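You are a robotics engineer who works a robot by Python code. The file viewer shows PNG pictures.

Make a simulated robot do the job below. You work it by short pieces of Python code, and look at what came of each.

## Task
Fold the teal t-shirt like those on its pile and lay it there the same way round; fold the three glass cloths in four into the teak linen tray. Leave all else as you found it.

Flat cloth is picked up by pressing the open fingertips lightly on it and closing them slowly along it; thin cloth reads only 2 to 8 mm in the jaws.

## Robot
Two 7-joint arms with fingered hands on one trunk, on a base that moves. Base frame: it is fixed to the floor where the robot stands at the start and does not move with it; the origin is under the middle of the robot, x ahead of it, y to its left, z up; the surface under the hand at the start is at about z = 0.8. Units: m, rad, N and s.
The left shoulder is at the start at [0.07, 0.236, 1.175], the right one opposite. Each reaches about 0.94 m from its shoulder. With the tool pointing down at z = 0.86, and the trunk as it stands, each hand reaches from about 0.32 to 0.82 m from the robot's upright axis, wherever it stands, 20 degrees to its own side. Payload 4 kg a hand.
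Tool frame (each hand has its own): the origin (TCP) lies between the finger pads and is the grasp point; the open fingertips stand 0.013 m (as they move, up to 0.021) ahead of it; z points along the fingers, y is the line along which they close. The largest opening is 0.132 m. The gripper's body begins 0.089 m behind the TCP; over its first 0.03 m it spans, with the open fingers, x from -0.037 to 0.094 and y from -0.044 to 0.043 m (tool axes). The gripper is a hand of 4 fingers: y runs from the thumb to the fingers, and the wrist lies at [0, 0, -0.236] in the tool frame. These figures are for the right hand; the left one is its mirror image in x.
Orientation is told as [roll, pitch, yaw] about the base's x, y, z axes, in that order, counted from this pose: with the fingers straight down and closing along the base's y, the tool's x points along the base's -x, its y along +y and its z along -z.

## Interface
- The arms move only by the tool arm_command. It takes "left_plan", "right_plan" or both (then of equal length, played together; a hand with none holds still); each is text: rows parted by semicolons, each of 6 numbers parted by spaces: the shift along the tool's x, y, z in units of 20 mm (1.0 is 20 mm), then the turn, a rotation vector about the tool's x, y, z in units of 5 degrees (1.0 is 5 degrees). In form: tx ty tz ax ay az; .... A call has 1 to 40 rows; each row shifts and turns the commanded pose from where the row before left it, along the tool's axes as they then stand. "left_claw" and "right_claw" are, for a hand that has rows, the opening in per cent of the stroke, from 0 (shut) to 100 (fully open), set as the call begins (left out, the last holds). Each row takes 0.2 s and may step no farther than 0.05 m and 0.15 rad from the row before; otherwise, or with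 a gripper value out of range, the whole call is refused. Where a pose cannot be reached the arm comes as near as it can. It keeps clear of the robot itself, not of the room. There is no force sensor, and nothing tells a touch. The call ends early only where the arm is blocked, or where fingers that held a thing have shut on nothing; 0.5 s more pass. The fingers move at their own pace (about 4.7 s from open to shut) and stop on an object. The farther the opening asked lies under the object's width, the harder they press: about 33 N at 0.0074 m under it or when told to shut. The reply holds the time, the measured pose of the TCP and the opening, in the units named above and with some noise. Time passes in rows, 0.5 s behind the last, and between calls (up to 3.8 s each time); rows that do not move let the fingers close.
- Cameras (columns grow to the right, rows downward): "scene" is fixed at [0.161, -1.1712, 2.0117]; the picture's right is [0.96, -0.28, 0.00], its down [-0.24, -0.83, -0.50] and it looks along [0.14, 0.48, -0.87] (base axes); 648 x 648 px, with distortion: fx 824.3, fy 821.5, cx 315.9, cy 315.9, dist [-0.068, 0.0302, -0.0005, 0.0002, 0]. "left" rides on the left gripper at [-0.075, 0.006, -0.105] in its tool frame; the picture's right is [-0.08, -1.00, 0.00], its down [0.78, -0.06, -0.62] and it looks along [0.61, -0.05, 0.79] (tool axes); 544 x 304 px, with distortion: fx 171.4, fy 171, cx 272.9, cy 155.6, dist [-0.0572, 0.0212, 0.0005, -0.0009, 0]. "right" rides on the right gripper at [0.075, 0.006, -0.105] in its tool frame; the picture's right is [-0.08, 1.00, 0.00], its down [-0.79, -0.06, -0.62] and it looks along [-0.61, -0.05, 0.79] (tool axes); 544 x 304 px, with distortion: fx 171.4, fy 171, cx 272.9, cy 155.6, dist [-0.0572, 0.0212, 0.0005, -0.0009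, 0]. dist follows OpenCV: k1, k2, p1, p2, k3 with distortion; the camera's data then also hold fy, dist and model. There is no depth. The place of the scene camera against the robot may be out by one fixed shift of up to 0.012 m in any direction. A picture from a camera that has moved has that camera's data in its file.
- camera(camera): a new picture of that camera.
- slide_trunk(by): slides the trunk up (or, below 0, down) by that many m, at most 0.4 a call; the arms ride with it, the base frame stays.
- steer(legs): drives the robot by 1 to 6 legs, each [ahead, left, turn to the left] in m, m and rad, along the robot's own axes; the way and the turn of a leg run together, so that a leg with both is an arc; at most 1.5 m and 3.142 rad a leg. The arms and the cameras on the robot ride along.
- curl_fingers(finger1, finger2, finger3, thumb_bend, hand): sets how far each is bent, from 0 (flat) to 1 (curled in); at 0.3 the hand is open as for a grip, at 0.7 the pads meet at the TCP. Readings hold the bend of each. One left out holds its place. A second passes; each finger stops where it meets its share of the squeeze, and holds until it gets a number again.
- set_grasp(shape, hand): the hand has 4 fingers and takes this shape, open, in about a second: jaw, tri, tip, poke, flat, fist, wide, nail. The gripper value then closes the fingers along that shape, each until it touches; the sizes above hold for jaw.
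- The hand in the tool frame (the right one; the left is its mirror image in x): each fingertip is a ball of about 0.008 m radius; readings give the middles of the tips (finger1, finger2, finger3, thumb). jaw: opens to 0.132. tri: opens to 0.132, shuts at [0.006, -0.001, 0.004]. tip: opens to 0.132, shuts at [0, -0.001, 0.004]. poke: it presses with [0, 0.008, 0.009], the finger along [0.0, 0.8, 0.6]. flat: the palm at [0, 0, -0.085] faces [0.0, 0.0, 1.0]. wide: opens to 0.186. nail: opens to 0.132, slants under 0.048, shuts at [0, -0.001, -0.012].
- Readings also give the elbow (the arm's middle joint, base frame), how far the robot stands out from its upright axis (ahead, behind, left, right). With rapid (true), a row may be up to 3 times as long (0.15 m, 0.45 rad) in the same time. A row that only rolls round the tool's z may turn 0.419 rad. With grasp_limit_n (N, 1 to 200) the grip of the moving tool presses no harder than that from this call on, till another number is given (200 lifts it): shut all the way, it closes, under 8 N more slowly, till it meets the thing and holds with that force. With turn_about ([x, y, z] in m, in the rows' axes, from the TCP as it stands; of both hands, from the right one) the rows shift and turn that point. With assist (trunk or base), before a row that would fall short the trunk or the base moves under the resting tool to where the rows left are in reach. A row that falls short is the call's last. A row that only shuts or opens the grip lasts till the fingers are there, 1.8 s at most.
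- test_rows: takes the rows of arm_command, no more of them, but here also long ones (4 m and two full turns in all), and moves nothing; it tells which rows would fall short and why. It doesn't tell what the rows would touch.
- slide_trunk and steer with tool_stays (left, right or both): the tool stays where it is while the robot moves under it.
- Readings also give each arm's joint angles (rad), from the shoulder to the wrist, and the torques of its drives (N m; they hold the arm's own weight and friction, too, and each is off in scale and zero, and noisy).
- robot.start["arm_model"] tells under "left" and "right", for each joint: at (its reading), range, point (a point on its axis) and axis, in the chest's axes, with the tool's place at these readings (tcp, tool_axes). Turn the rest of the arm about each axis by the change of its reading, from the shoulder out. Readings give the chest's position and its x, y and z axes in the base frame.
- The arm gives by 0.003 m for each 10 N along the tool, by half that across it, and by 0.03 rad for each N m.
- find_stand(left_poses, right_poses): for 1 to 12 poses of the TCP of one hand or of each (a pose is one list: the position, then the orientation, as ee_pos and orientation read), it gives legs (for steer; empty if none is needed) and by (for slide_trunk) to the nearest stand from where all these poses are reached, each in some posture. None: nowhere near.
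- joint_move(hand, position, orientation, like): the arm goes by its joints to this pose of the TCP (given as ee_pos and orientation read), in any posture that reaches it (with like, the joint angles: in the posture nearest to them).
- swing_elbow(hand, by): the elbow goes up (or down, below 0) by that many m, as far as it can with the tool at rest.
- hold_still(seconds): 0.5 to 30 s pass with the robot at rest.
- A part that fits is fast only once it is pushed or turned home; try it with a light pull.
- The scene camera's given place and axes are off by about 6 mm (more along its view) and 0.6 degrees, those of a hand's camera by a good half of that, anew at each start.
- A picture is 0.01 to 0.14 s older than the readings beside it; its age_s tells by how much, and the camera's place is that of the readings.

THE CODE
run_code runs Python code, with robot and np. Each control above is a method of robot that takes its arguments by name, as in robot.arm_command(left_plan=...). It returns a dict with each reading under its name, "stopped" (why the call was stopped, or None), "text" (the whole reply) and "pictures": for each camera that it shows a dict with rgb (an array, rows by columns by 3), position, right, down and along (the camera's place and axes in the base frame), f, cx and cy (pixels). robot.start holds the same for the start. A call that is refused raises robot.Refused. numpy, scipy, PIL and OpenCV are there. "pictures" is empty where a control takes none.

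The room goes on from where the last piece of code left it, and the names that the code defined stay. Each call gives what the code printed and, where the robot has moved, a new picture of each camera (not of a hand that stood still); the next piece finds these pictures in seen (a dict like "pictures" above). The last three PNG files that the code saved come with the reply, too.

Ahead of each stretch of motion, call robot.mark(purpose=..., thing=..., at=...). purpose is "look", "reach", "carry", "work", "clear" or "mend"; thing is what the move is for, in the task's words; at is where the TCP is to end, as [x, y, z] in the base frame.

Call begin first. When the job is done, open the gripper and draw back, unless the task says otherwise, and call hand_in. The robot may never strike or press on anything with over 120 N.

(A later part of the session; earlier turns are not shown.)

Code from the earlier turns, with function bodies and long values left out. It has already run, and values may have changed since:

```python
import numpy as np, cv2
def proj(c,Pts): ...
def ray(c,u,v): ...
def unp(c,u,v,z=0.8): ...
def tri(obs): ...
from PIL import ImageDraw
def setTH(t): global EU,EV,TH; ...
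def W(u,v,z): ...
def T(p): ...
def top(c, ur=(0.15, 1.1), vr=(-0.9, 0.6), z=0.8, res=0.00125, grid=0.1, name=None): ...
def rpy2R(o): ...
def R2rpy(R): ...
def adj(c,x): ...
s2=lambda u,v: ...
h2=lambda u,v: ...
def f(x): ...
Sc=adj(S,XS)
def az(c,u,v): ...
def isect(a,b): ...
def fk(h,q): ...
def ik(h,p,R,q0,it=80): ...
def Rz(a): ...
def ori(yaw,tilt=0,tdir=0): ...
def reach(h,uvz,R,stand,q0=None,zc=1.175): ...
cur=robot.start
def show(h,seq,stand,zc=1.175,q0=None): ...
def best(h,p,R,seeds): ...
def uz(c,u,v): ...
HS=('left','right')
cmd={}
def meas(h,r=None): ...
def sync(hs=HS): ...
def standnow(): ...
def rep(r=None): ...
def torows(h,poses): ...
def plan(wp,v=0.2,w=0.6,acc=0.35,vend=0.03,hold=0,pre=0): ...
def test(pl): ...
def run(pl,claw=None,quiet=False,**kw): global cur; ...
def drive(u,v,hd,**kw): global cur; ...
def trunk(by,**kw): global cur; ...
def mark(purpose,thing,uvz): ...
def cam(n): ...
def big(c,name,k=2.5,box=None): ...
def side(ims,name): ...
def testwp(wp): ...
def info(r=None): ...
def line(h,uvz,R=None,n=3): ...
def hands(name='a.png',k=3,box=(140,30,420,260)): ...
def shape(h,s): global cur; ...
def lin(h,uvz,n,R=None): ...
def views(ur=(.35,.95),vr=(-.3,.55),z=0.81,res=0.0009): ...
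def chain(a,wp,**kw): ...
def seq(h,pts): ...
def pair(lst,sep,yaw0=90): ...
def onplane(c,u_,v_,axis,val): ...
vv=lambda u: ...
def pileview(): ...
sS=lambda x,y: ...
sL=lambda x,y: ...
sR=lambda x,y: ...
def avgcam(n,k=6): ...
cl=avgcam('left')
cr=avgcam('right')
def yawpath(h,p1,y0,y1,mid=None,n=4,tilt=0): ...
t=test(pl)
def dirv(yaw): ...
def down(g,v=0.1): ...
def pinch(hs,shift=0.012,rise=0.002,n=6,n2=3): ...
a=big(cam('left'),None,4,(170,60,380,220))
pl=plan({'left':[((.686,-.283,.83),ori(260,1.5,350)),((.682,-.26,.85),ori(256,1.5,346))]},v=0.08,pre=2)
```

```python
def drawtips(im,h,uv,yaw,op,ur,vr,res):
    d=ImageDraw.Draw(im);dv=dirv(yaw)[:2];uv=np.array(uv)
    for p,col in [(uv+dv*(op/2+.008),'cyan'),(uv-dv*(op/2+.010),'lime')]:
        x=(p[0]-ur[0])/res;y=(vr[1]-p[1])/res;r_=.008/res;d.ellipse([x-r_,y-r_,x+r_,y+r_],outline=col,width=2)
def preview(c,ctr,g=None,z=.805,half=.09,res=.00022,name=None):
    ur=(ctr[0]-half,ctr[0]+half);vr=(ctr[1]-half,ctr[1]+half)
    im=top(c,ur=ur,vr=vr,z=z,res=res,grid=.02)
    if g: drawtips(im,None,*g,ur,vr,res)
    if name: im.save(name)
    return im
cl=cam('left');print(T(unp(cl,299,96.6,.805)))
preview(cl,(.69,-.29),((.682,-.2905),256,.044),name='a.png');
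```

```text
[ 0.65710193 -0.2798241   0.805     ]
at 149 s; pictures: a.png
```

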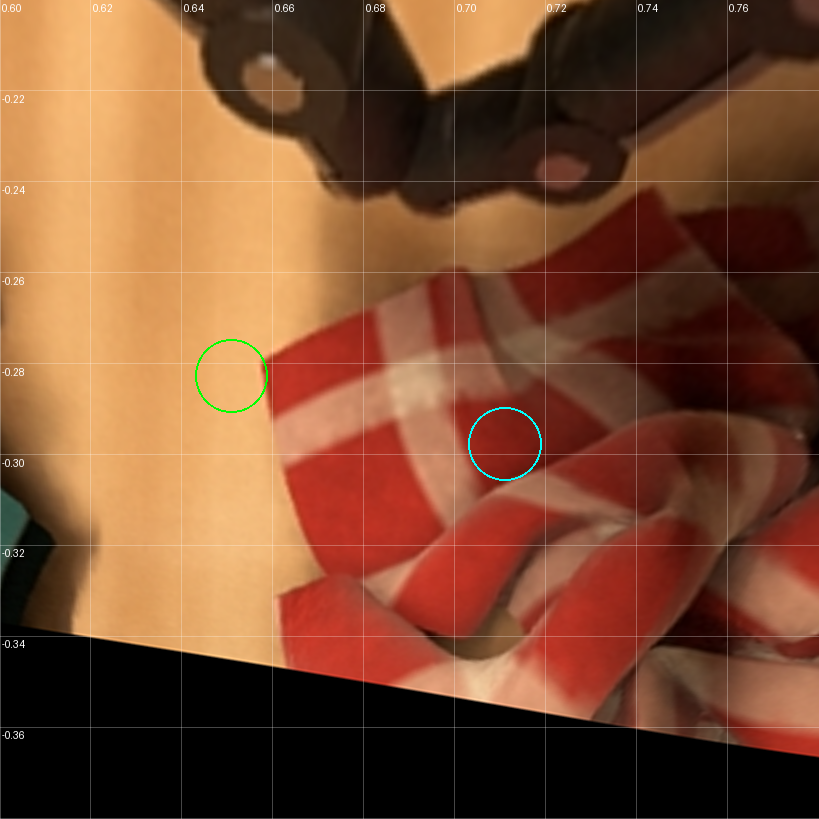

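```python
mark('mend','red glass cloth',(0.694,-0.2895,0.812))
Rg=ori(266,2,356)
pl=plan({'left':[((.692,-.286,.838),Rg),((.694,-.2895,.8115),Rg)]},v=0.035,vend=0.015)
r=run(pl,claw={'left':.043})
a=big(cam('left'),None,4,(170,60,380,220));info()
mark('work','red glass cloth',(0.70,-0.29,0.812))
r=pinch(['left'],shift=0.005,rise=0.0,n=8,n2=3);info()
side([a,big(cam('left'),None,4,(170,60,380,220))],'a.png')
```

```text
t 151.2 stopped None stand [ 0.117 -0.387 -0.063] chest z 1.3815
  left [ 0.6937 -0.2895  0.8156] err mm [-0.3  0.   4.1] deg 0.5 w 0.0442 q [ 1.15  0.25 -1.67  1.05 -1.17 -0.26  2.27]
  right [ 0.6785 -0.5098  0.9402] err mm [-1.5  0.2  0.2] deg 0.3 w 0.0302 q [ 1.45  0.42 -1.78  1.47 -1.28 -0.1   2.21]
left bend [0.02, 0.57, 0.01, 0.56] tips(tool) [[-0.023, 0.1017, -0.0125], [0.0002, 0.0302, 0.0052], [0.023, 0.1031, -0.0123], [0.0004, -0.0321, 0.0029]] 
   tips(uvz) [[0.7932, -0.3194, 0.8307], [0.7239, -0.2914, 0.8112], [0.7978, -0.2736, 0.8306], [0.6618, -0.2869, 0.8119]] 
   tq [17.72, -1.49, 5.14, -0.12, 0.81, -0.04, -0.17]
right bend [0.01, 0.61, 0.01, 0.61] tips(tool) [[0.0226, 0.102, -0.0108], [0.0001, 0.0226, 0.0046], [-0.0229, 0.1029, -0.0125], [-0.0001, -0.0245, 0.0049]] 
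   tips(uvz) [[0.7631, -0.4489, 0.9535], [0.6994, -0.5007, 0.9361], [0.7818, -0.4904, 0.9551], [0.6562, -0.5195, 0.9347]] 
   tq [16.32, -2.08, 8.37, -0.4, 0.15, -0.1, -0.21]
t 155.8 stopped None stand [ 0.117 -0.387 -0.177] chest z 1.3813
  left [ 0.6983 -0.2904  0.8144] err mm [-0.7 -0.6  2.9] deg 0.3 w 0.0135 q [ 1.15  0.24 -1.67  1.03 -1.16 -0.26  2.26]
  right [ 0.6793 -0.5099  0.94  ] err mm [-0.7  0.1  0. ] deg 0.3 w 0.0302 q [ 1.45  0.42 -1.78  1.47 -1.28 -0.1   2.21]
left bend [0.26, 0.78, 0.26, 0.59] tips(tool) [[-0.0228, 0.0779, 0.0022], [0.0001, -0.0083, -0.0009], [0.0231, 0.0784, 0.0036], [0.0003, -0.0243, 0.0008]] 
   tips(uvz) [[0.7745, -0.3186, 0.8145], [0.69, -0.2897, 0.8151], [0.7782, -0.2728, 0.8132], [0.6741, -0.2884, 0.8129]] 
   tq [19.58, -0.75, 5.85, -0.12, 0.36, -0.04, -0.18]
right bend [0.01, 0.61, 0.01, 0.61] tips(tool) [[0.0226, 0.102, -0.0108], [0.0001, 0.0226, 0.0046], [-0.0229, 0.1029, -0.0125], [-0.0001, -0.0245, 0.0049]] 
   tips(uvz) [[0.7638, -0.449, 0.9533], [0.7001, -0.5008, 0.9359], [0.7826, -0.4905, 0.9549], [0.6569, -0.5196, 0.9345]] 
   tq [16.49, -1.81, 8.35, -1.34, 0.11, -0.12, -0.11]
at 156 s; pictures: scene, left, a.png
```

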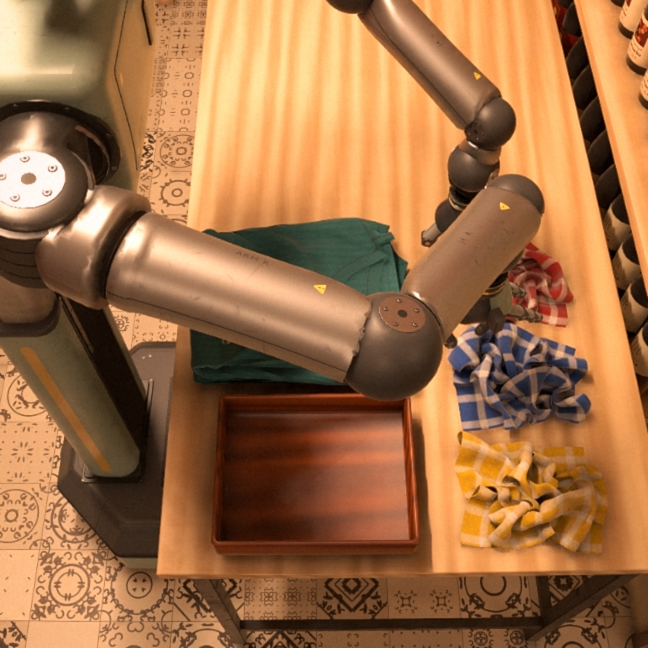

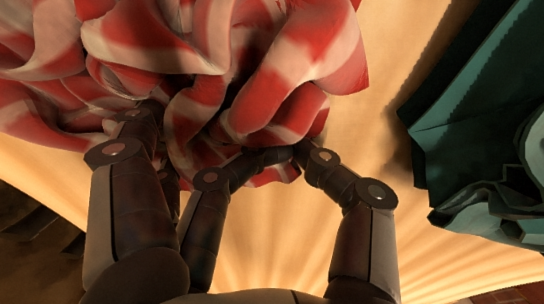

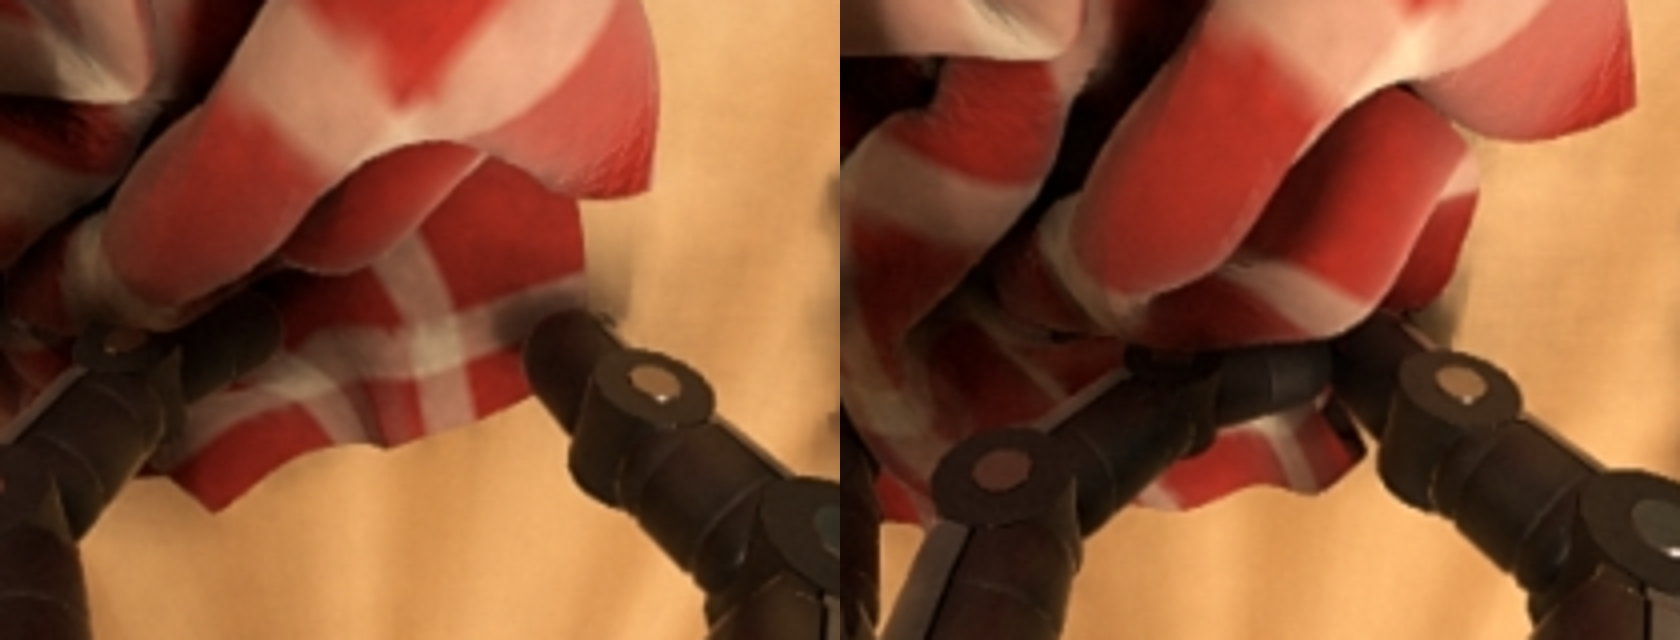

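```python
mark('work','red glass cloth',(0.695,-0.265,0.85))
pl=plan({'left':[((.698,-.287,.83),ori(264,2,354)),((.695,-.265,.85),ori(260,1.5,350))]},v=0.08)
r=run(pl);info();big(cam('left'),'a.png',4,(120,20,420,240))
```

```text
t 157.1 stopped None stand [ 0.117 -0.387 -0.177] chest z 1.3819
  left [ 0.6948 -0.2655  0.8506] err mm [-0.2 -0.5  0.6] deg 0.4 w 0.0132 q [ 1.22  0.35 -1.68  1.19 -1.21 -0.24  2.22]
  right [ 0.6796 -0.5097  0.9398] err mm [-0.4  0.3 -0.2] deg 0.4 w 0.0302 q [ 1.45  0.42 -1.78  1.47 -1.28 -0.1   2.21]
left bend [0.26, 0.77, 0.27, 0.59] tips(tool) [[-0.0228, 0.0779, 0.0022], [0.0001, -0.0083, -0.0009], [0.0231, 0.0784, 0.0036], [0.0003, -0.0243, 0.0008]] 
   tips(uvz) [[0.7678, -0.301, 0.8502], [0.6866, -0.264, 0.8513], [0.776, -0.2558, 0.8488], [0.6709, -0.2611, 0.8492]] 
   tq [21.88, -0.66, 7.28, 0.31, 0.15, 0.19, -0.22]
right bend [0.01, 0.61, 0.01, 0.61] tips(tool) [[0.0226, 0.102, -0.0108], [0.0001, 0.0226, 0.0046], [-0.0229, 0.1029, -0.0125], [-0.0001, -0.0245, 0.0049]] 
   tips(uvz) [[0.7641, -0.4488, 0.9529], [0.7004, -0.5006, 0.9357], [0.7829, -0.4903, 0.9545], [0.6572, -0.5194, 0.9344]] 
   tq [15.94, -1.6, 9.34, -0.15, -0.1, -0.13, -0.14]
at 157 s; pictures: scene, left, a.png
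```

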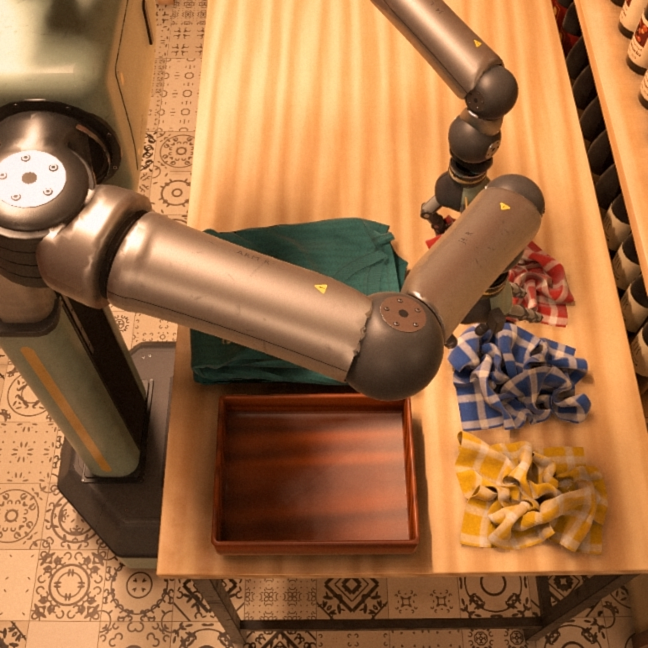

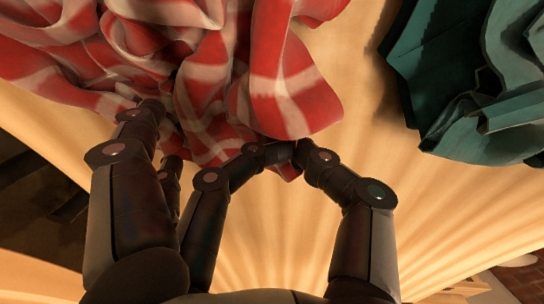

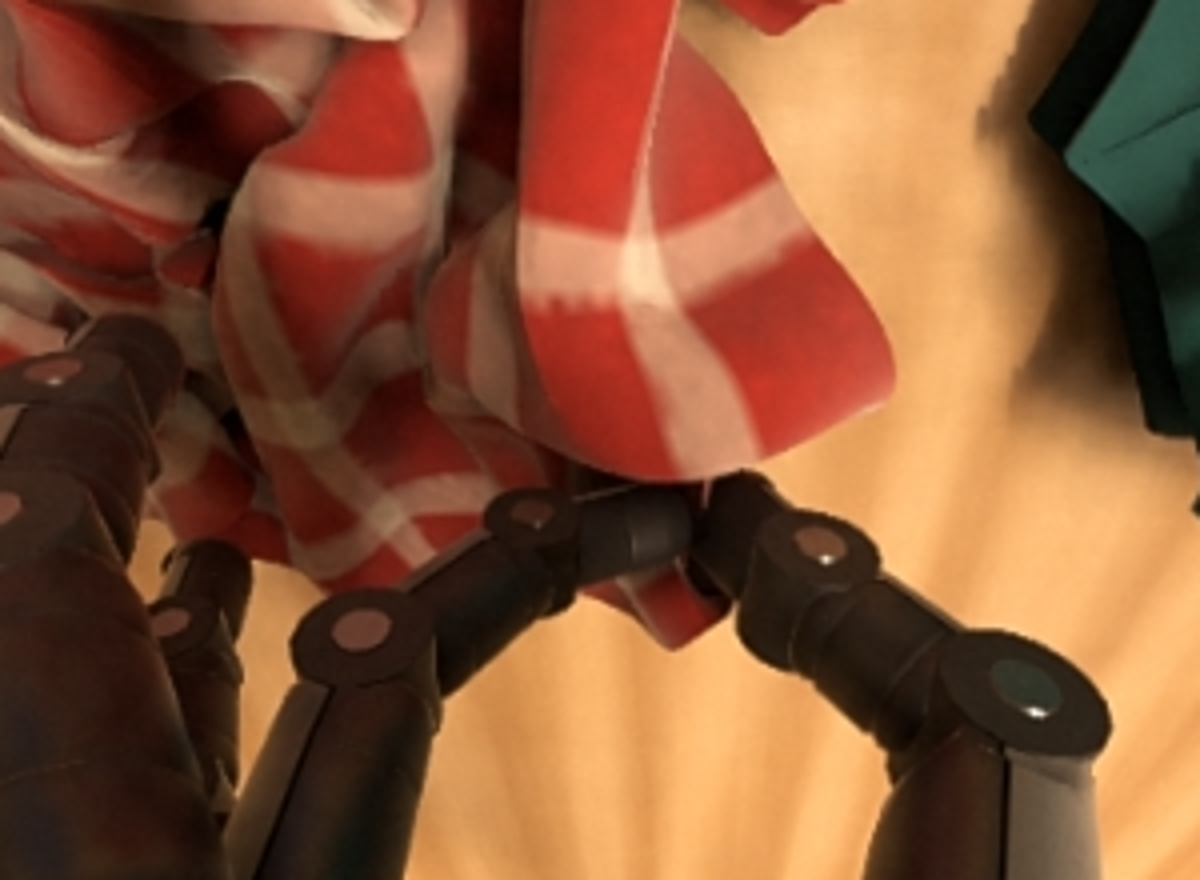

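```python
def gap(h,r=None):
    t=np.array((r or cur)[h+'_fingertips']);return np.linalg.norm(t[1]-t[3])
mark('reach','red glass cloth',(0.69,-0.38,0.87))
pl=plan({'left':[((.70,-.20,.872),ori(252)),((.70,-.145,.88),ori(246))],'right':[((.685,-.46,.90),ori(-67,2,23)),((.69,-.378,.868),ori(-67,2,23))]},v=0.13)
t=test(pl)
if 'short' not in t['text']:
    r=run(pl,claw={'right':.043});side([big(cam(h),None,1.7) for h in HS],'a.png')
    preview(cam('right'),(.70,-.37),((.69,-.378),-67,.043),name='b.png');print(gap('left'))
```

```text
8 rows: every row is in reach
left fingertips at the last pose, as now bent (base frame): [[0.682, -0.392, 0.877], [0.63, -0.32, 0.881], [0.712, -0.357, 0.876], [0.618, -0.31, 0.879]]
right fingertips at the last pose, as now bent (base frame): [[0.662, -0.51, 0.884], [0.588, -0.544, 0.864], [0.67, -0.556, 0.885], [0.54, -0.55, 0.863]]
t 159.4 stopped None stand [ 0.117 -0.387 -0.177] chest z 1.3809
  left [ 0.6996 -0.144   0.8801] err mm [-0.4  1.   0.1] deg 0.5 w 0.0132 q [ 1.31  0.6  -1.72  1.3  -1.21 -0.13  1.85]
  right [ 0.6893 -0.3771  0.868 ] err mm [-0.7  0.9  0. ] deg 0.3 w 0.0425 q [ 1.32  0.01 -1.85  1.03 -1.18 -0.1   2.2 ]
0.016091301998284666
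at 160 s; pictures: scene, right, left, a.png, b.png
```

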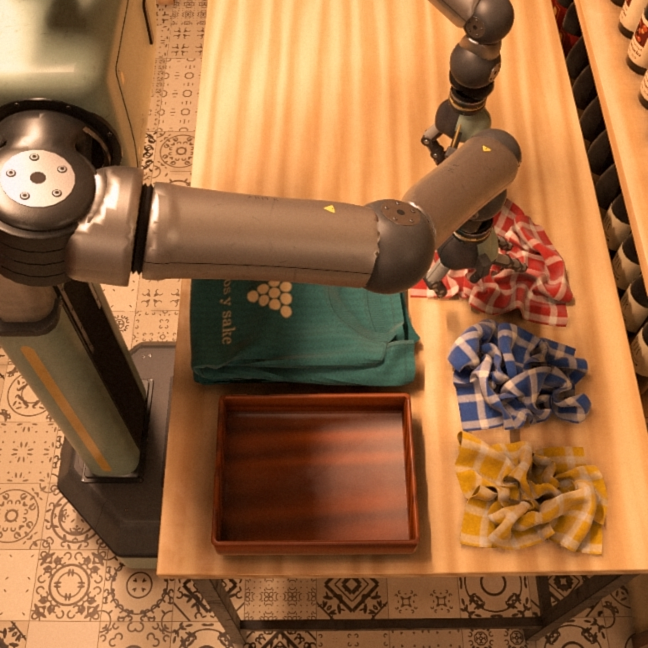

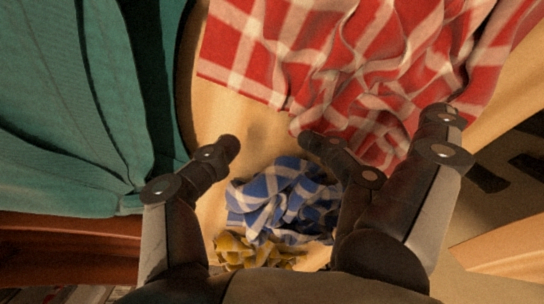

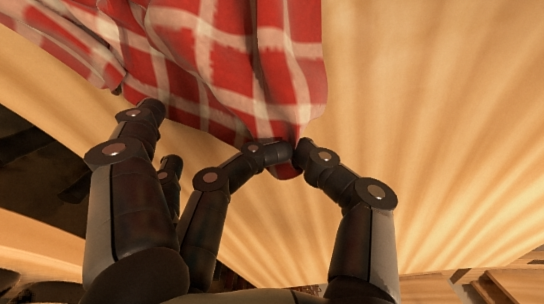

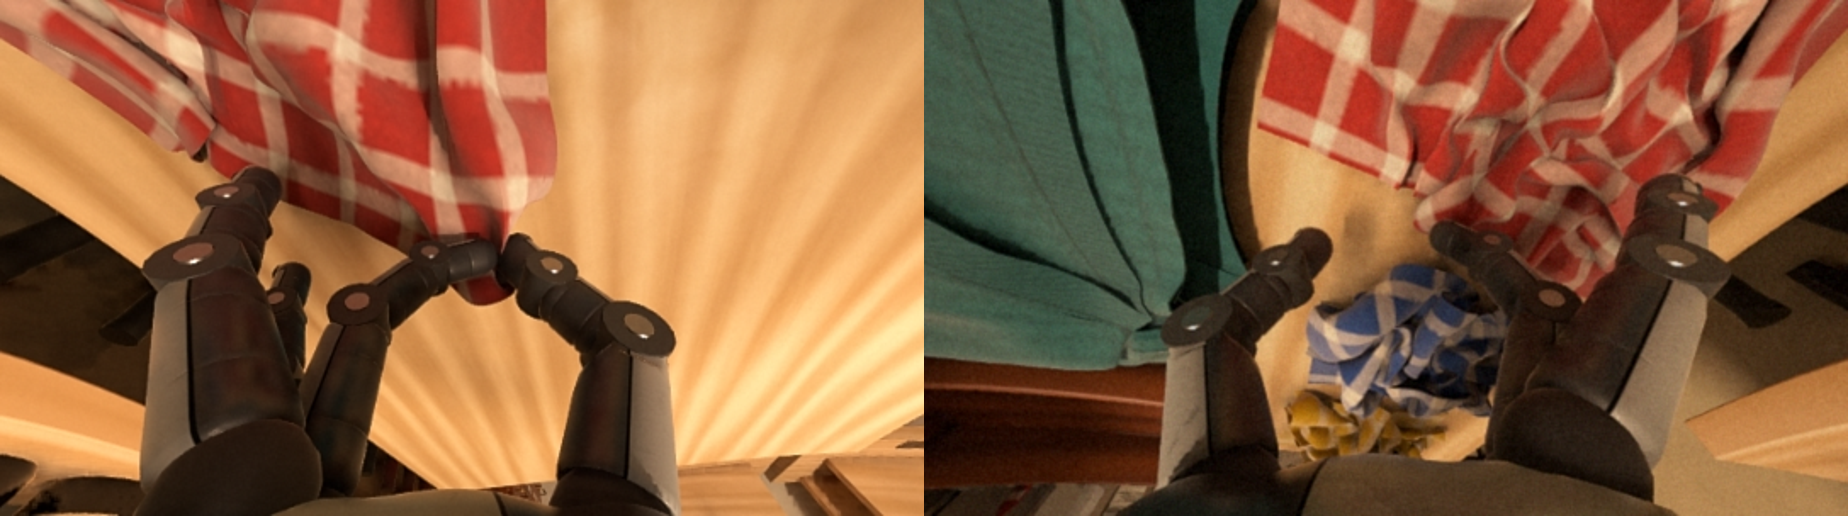

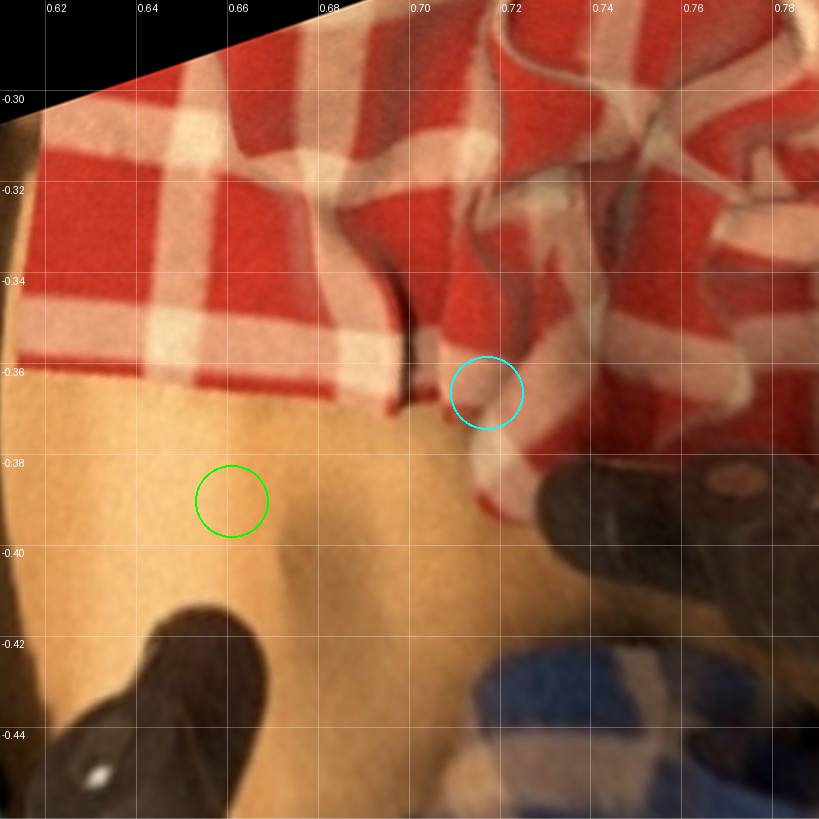

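```python
preview(cam('right'),(.66,-.34),((.643,-.327),-17,.043),name='b.png')
mark('reach','red glass cloth',(0.643,-0.327,0.815))
Rg=ori(-17,2,73)
pl=plan({'right':[((.656,-.338,.862),ori(-24,2,66)),((.644,-.328,.84),Rg),((.643,-.327,.8145),Rg)]},v=0.12,vend=0.015)
t=test(pl)
if 'short' not in t['text']:
    r=run(pl);big(cam('right'),'a.png',3);info()
```

```text
11 rows: every row is in reach
right fingertips at the last pose, as now bent (base frame): [[0.568, -0.387, 0.83], [0.549, -0.461, 0.81], [0.607, -0.411, 0.831], [0.517, -0.511, 0.809]]
t 162.4 stopped None stand [ 0.117 -0.387 -0.177] chest z 1.3809
  left [ 0.6987 -0.1444  0.8805] err mm [-1.3  0.6  0.5] deg 0.5 w 0.0132 q [ 1.31  0.6  -1.72  1.3  -1.21 -0.13  1.85]
  right [ 0.643  -0.3261  0.8187] err mm [-0.   0.9  4.2] deg 0.4 w 0.0435 q [ 1.3  -0.13 -2.07  1.   -1.01  0.    1.49]
left bend [0.26, 0.77, 0.27, 0.59] tips(tool) [[-0.0228, 0.0779, 0.0022], [0.0001, -0.0083, -0.0009], [0.0231, 0.0784, 0.0036], [0.0003, -0.0243, 0.0008]] 
   tips(uvz) [[0.7608, -0.1967, 0.8788], [0.6912, -0.1409, 0.8814], [0.7798, -0.1549, 0.8772], [0.6766, -0.1343, 0.8796]] 
   tq [20.7, 0.43, 7.19, -0.45, 0.18, 0.25, -0.2]
right bend [0.01, 0.57, 0.01, 0.56] tips(tool) [[0.0226, 0.102, -0.0108], [-0.0001, 0.0289, 0.0052], [-0.0229, 0.1029, -0.0125], [-0.0003, -0.0304, 0.0031]] 
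   tips(uvz) [[0.6505, -0.2223, 0.8325], [0.6514, -0.2984, 0.8144], [0.6943, -0.2346, 0.8344], [0.6345, -0.3552, 0.8147]] 
   tq [11.8, -3.77, 4.29, -0.81, 0.54, 0.3, -0.05]
at 162 s; pictures: scene, right, b.png, a.png
```

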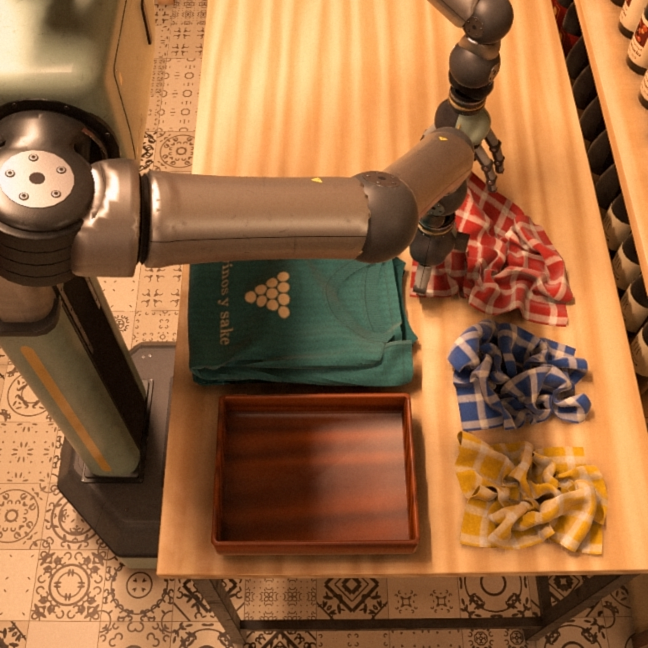

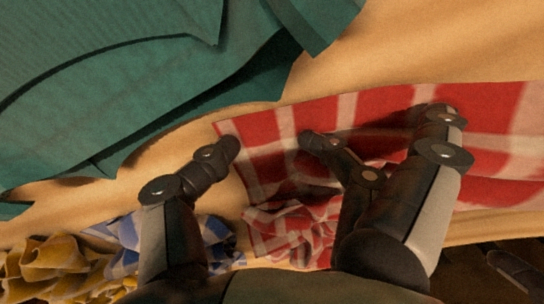

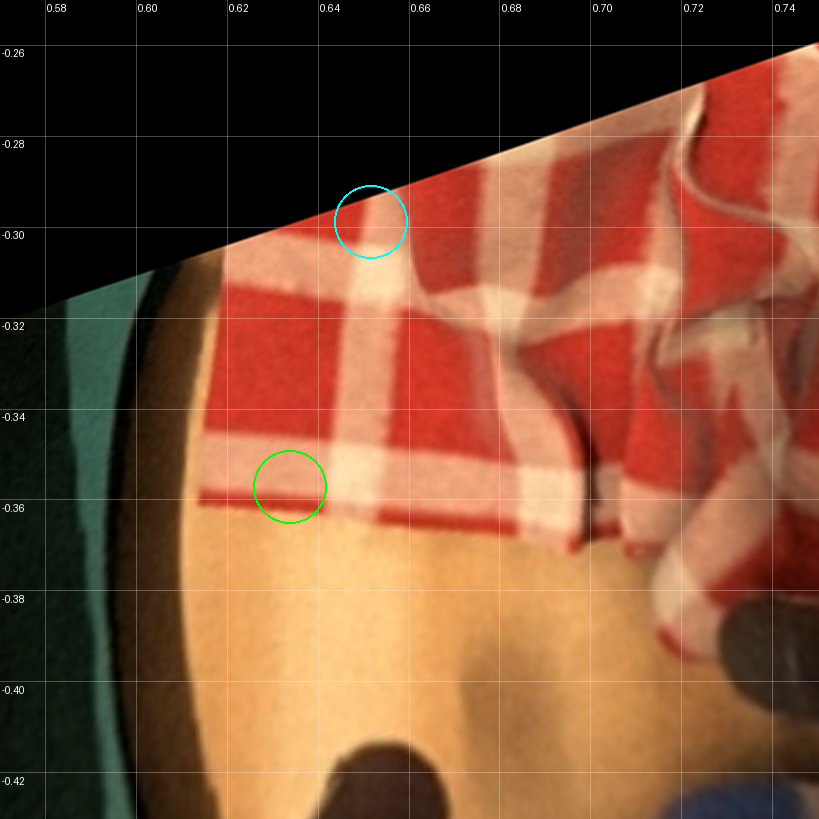

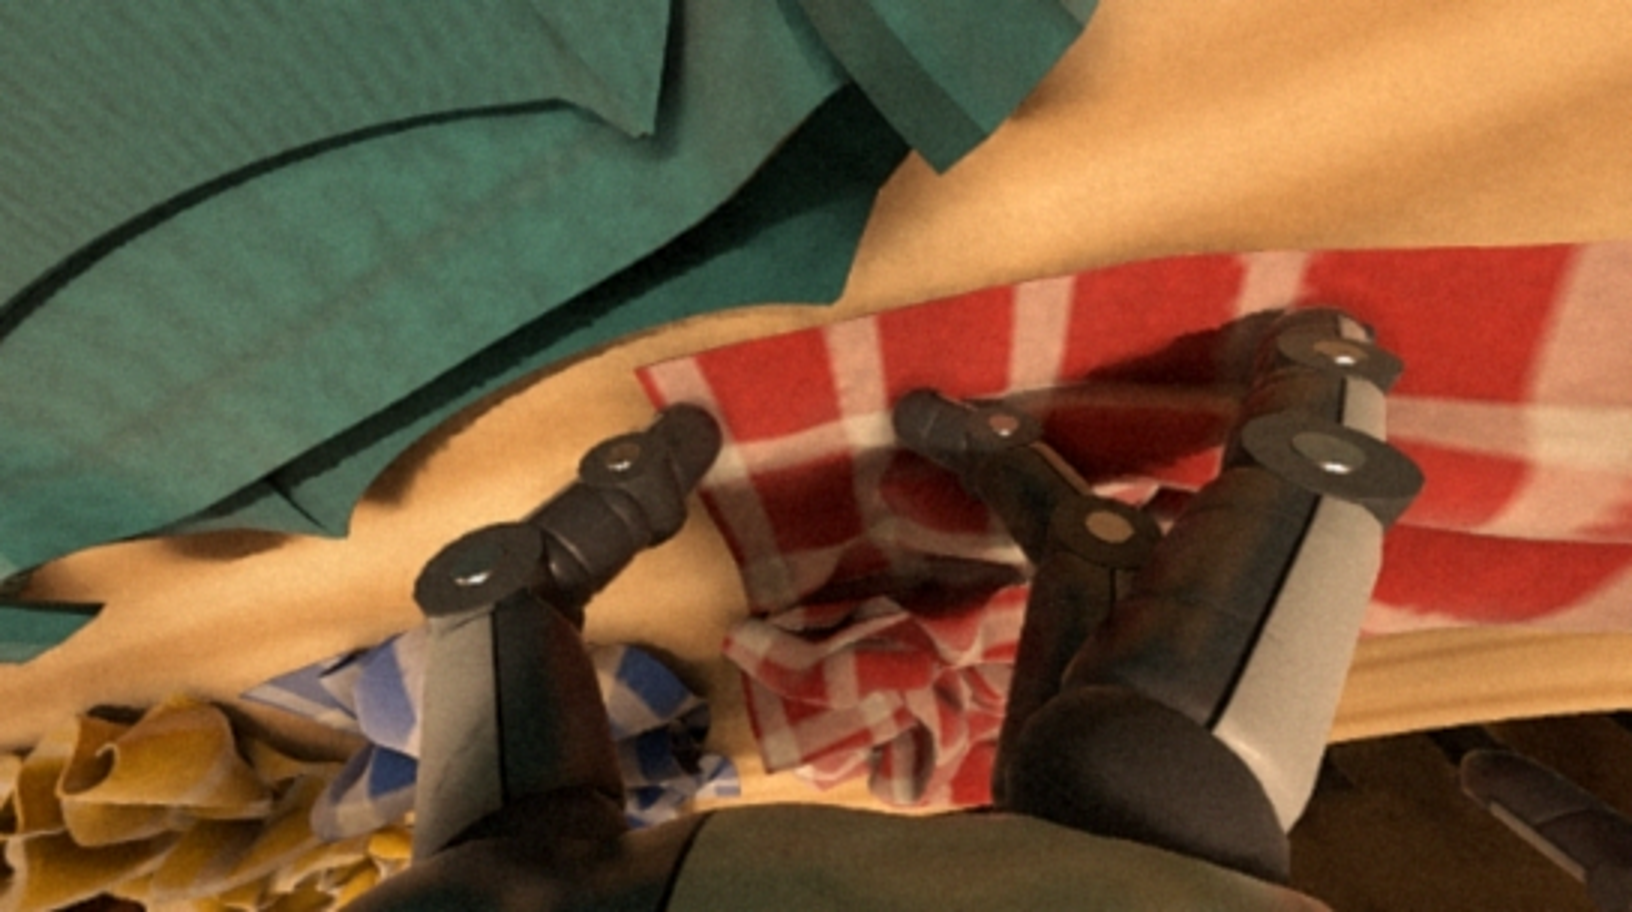

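```python
mark('work','red glass cloth',(0.644,-0.322,0.815))
r=pinch(['right'],shift=0.005,rise=0.0,n=8,n2=4);info();print(gap('left'),gap('right'))
big(cam('right'),'a.png',4,(120,20,420,240))
```

```text
t 167.3 stopped None stand [ 0.117 -0.387 -0.177] chest z 1.3808
  left [ 0.6992 -0.1442  0.8801] err mm [-0.8  0.8  0.1] deg 0.5 w 0.0132 q [ 1.31  0.6  -1.72  1.3  -1.21 -0.13  1.85]
  right [ 0.6443 -0.3217  0.8172] err mm [-0.1  0.5  2.7] deg 0.3 w 0.0125 q [ 1.3  -0.15 -2.07  0.97 -1.01  0.01  1.48]
left bend [0.26, 0.77, 0.27, 0.59] tips(tool) [[-0.0228, 0.0779, 0.0022], [0.0001, -0.0083, -0.0009], [0.0231, 0.0784, 0.0036], [0.0003, -0.0243, 0.0008]] 
   tips(uvz) [[0.7613, -0.1966, 0.8784], [0.6917, -0.1408, 0.881], [0.7803, -0.1548, 0.8768], [0.6771, -0.1342, 0.8792]] 
   tq [21.24, 1.04, 7.72, -0.23, 0.02, 0.2, -0.15]
right bend [0.25, 0.78, 0.26, 0.59] tips(tool) [[0.0234, 0.0792, 0.003], [-0.0002, -0.0089, -0.0014], [-0.022, 0.0782, 0.0027], [-0.0005, -0.0242, 0.0024]] 
   tips(uvz) [[0.6449, -0.2391, 0.8167], [0.6419, -0.3303, 0.8183], [0.6881, -0.2532, 0.817], [0.6378, -0.3449, 0.814]] 
   tq [13.69, -3.43, 5.68, -1.63, 0.85, 0.05, -0.18]
0.016091301998284666 0.01576768847992628
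at 167 s; pictures: scene, right, a.png
```

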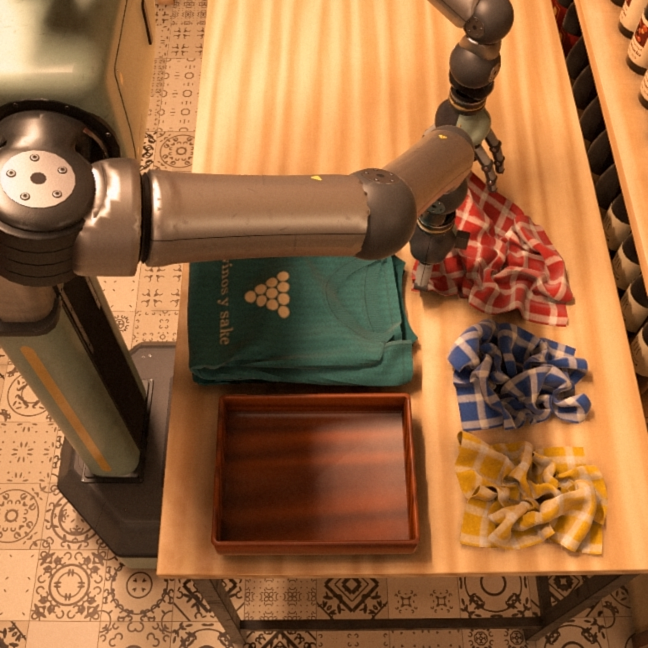

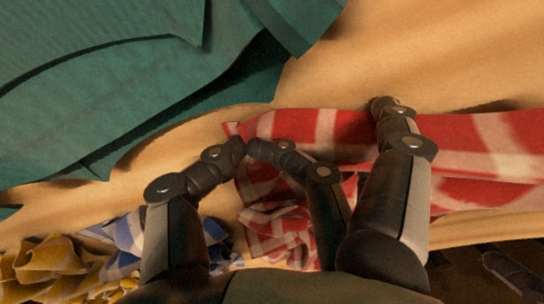

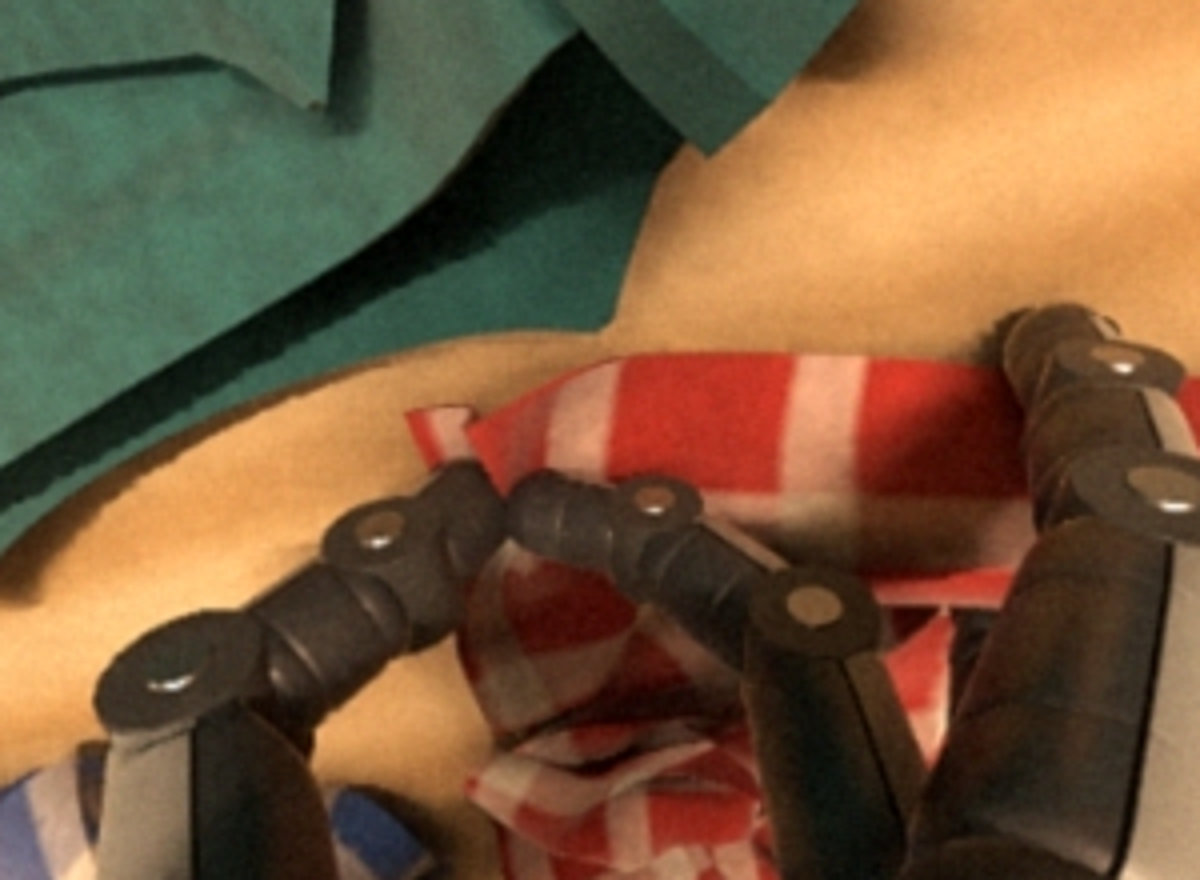

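```python
mark('work','red glass cloth',(0.72,-0.34,1.30))
pl=plan({'left':[((.705,-.135,.90),ori(244)),((.72,-.105,1.02),ori(240)),((.72,-.09,1.30),ori(238))],'right':[((.665,-.325,.86),ori(-24)),((.712,-.335,1.01),ori(-45)),((.72,-.335,1.30),ori(-52))]},v=0.16)
t=test(pl)
if 'short' not in t['text']:
    r=run(pl);print(gap('left'),gap('right'));side([big(cam(h),None,1.7) for h in HS],'a.png')
```

```text
18 rows: every row is in reach
left fingertips at the last pose, as now bent (base frame): [[0.706, -0.349, 1.297], [0.664, -0.27, 1.301], [0.74, -0.318, 1.296], [0.654, -0.259, 1.299]]
right fingertips at the last pose, as now bent (base frame): [[0.669, -0.461, 1.297], [0.596, -0.516, 1.301], [0.685, -0.504, 1.297], [0.582, -0.522, 1.298]]
t: 171.0
left_ee_pos: [0.6695, -0.2748, 1.2821]
left_orientation: [0.004, 0.002, -2.395]
left_width: 0.0103
left_shape: tip
left_bend: [0.26, 0.77, 0.27, 0.61]
left_fingertips: [[-0.0228, 0.0779, 0.0022], [-0.0005, -0.0054, -0.0003], [0.0231, 0.0784, 0.0036], [0.0001, -0.0234, 0.001]]
left_joint angles: [2.398, 0.489, -2.407, 1.395, -1.353, 0.754, 1.702]
left_joint torques: [19.39, -4.73, 6.19, -5.7, 0.15, 0.3, -0.13]
left_elbow: [0.4079, -0.1201, 1.5988]
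right_ee_pos: [0.6052, -0.5116, 1.2835]
right_orientation: [0.002, -0.004, -1.164]
right_width: 0.0
right_shape: tip
right_bend: [0.01, 0.71, 0.01, 0.69]
right_fingertips: [[0.0236, 0.1027, -0.0119], [0.0003, 0.0063, 0.0059], [-0.0226, 0.10
t 171.0 stopped stopped in row 17 (right hand): the held thing left the tool; the commanded pose is now the measured one stand [ 0.117 -0.387 -0.063] chest z 1.3813
  left [ 0.7184 -0.0878  1.2821] err mm [ -1.6   2.2 -17.9] deg 0.3 w 0.0103 q [ 2.4   0.49 -2.41  1.4  -1.35  0.75  1.7 ]
  right [ 0.719  -0.3331  1.2835] err mm [ -1.    1.9 -16.5] deg 0.7 w 0.0 q [ 2.28 -0.26 -2.28  0.98 -1.24  1.04  2.05]
0.018056854654119586 0.0173738308959193
at 171 s; pictures: scene, right, left, a.png
```

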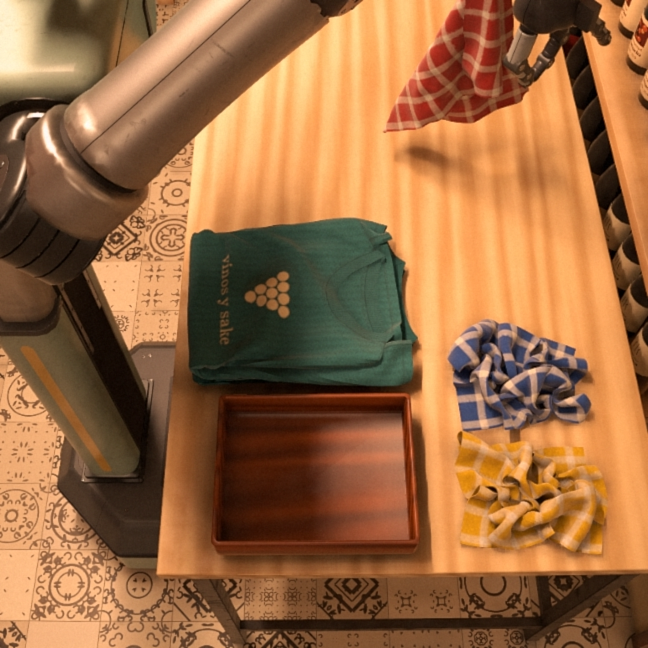

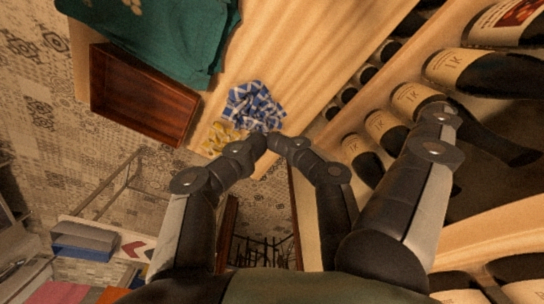

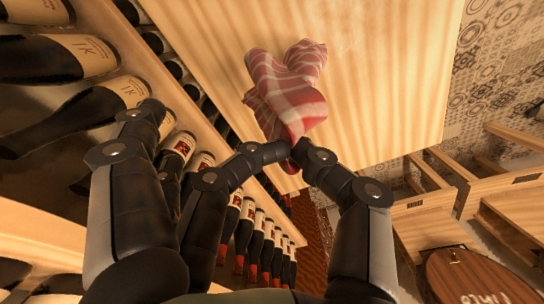

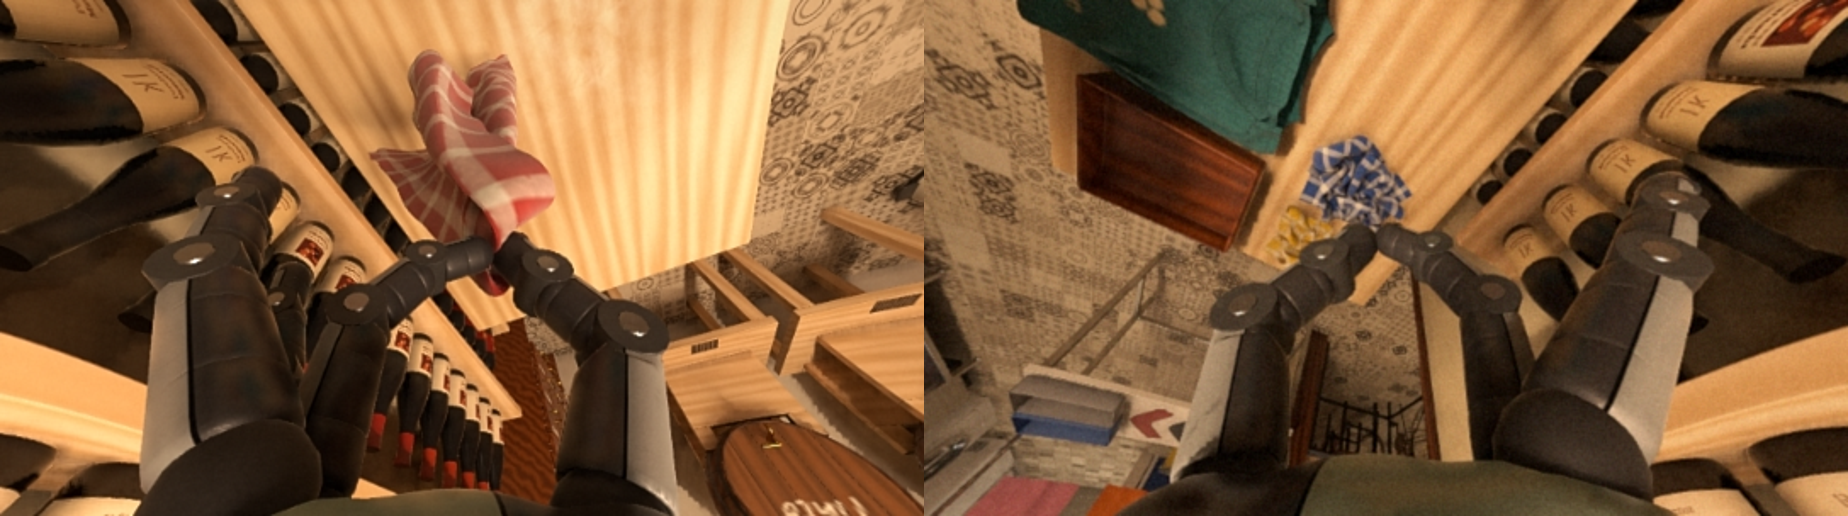

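```python
sync()
Sn=avgcam('scene',4);cl=avgcam('left',4)
big(Sn,'a.png',8,(375,0,545,140));big(cl,'b.png',9,(205,20,340,185))
print(cur['text'][-600:])
print(T(onplane(Sn,385,131,1,-0.09)@np.eye(3)*0+0), onplane(Sn,385,131,1,-0.09),onplane(Sn,385,131,1,-0.15))
```

```text
]
right_joint torques: [15.11, 2.99, 1.57, -7.92, 0.2, -0.06, -0.26]
right_elbow: [0.305, -0.6141, 1.58]
left joints allow a turn about the tool's z of: [4.712, -1.222]
right joints allow a turn about the tool's z of: [1.047, -1.745]
trunk travel left (down, up): [-0.861, 0.079]
robot x, y, heading: [0.0104, -0.4045, -0.269]
stands out: [0.71, 0.29, 0.47, 0.3]
chest position: [0.0213, -0.4047, 1.3813]
chest axes: [[0.9634, -0.2681, -0.0033], [0.2681, 0.9634, -0.0014], [0.0036, 0.0004, 1.0]]
stopped in row 17 (right hand): the held thing left the tool; the commanded pose is now the measured one
[0. 0. 0.] [ 0.57854517 -0.09        0.91636232] [ 0.57122825 -0.15        0.98240204]
at 176 s; pictures: a.png, b.png
```

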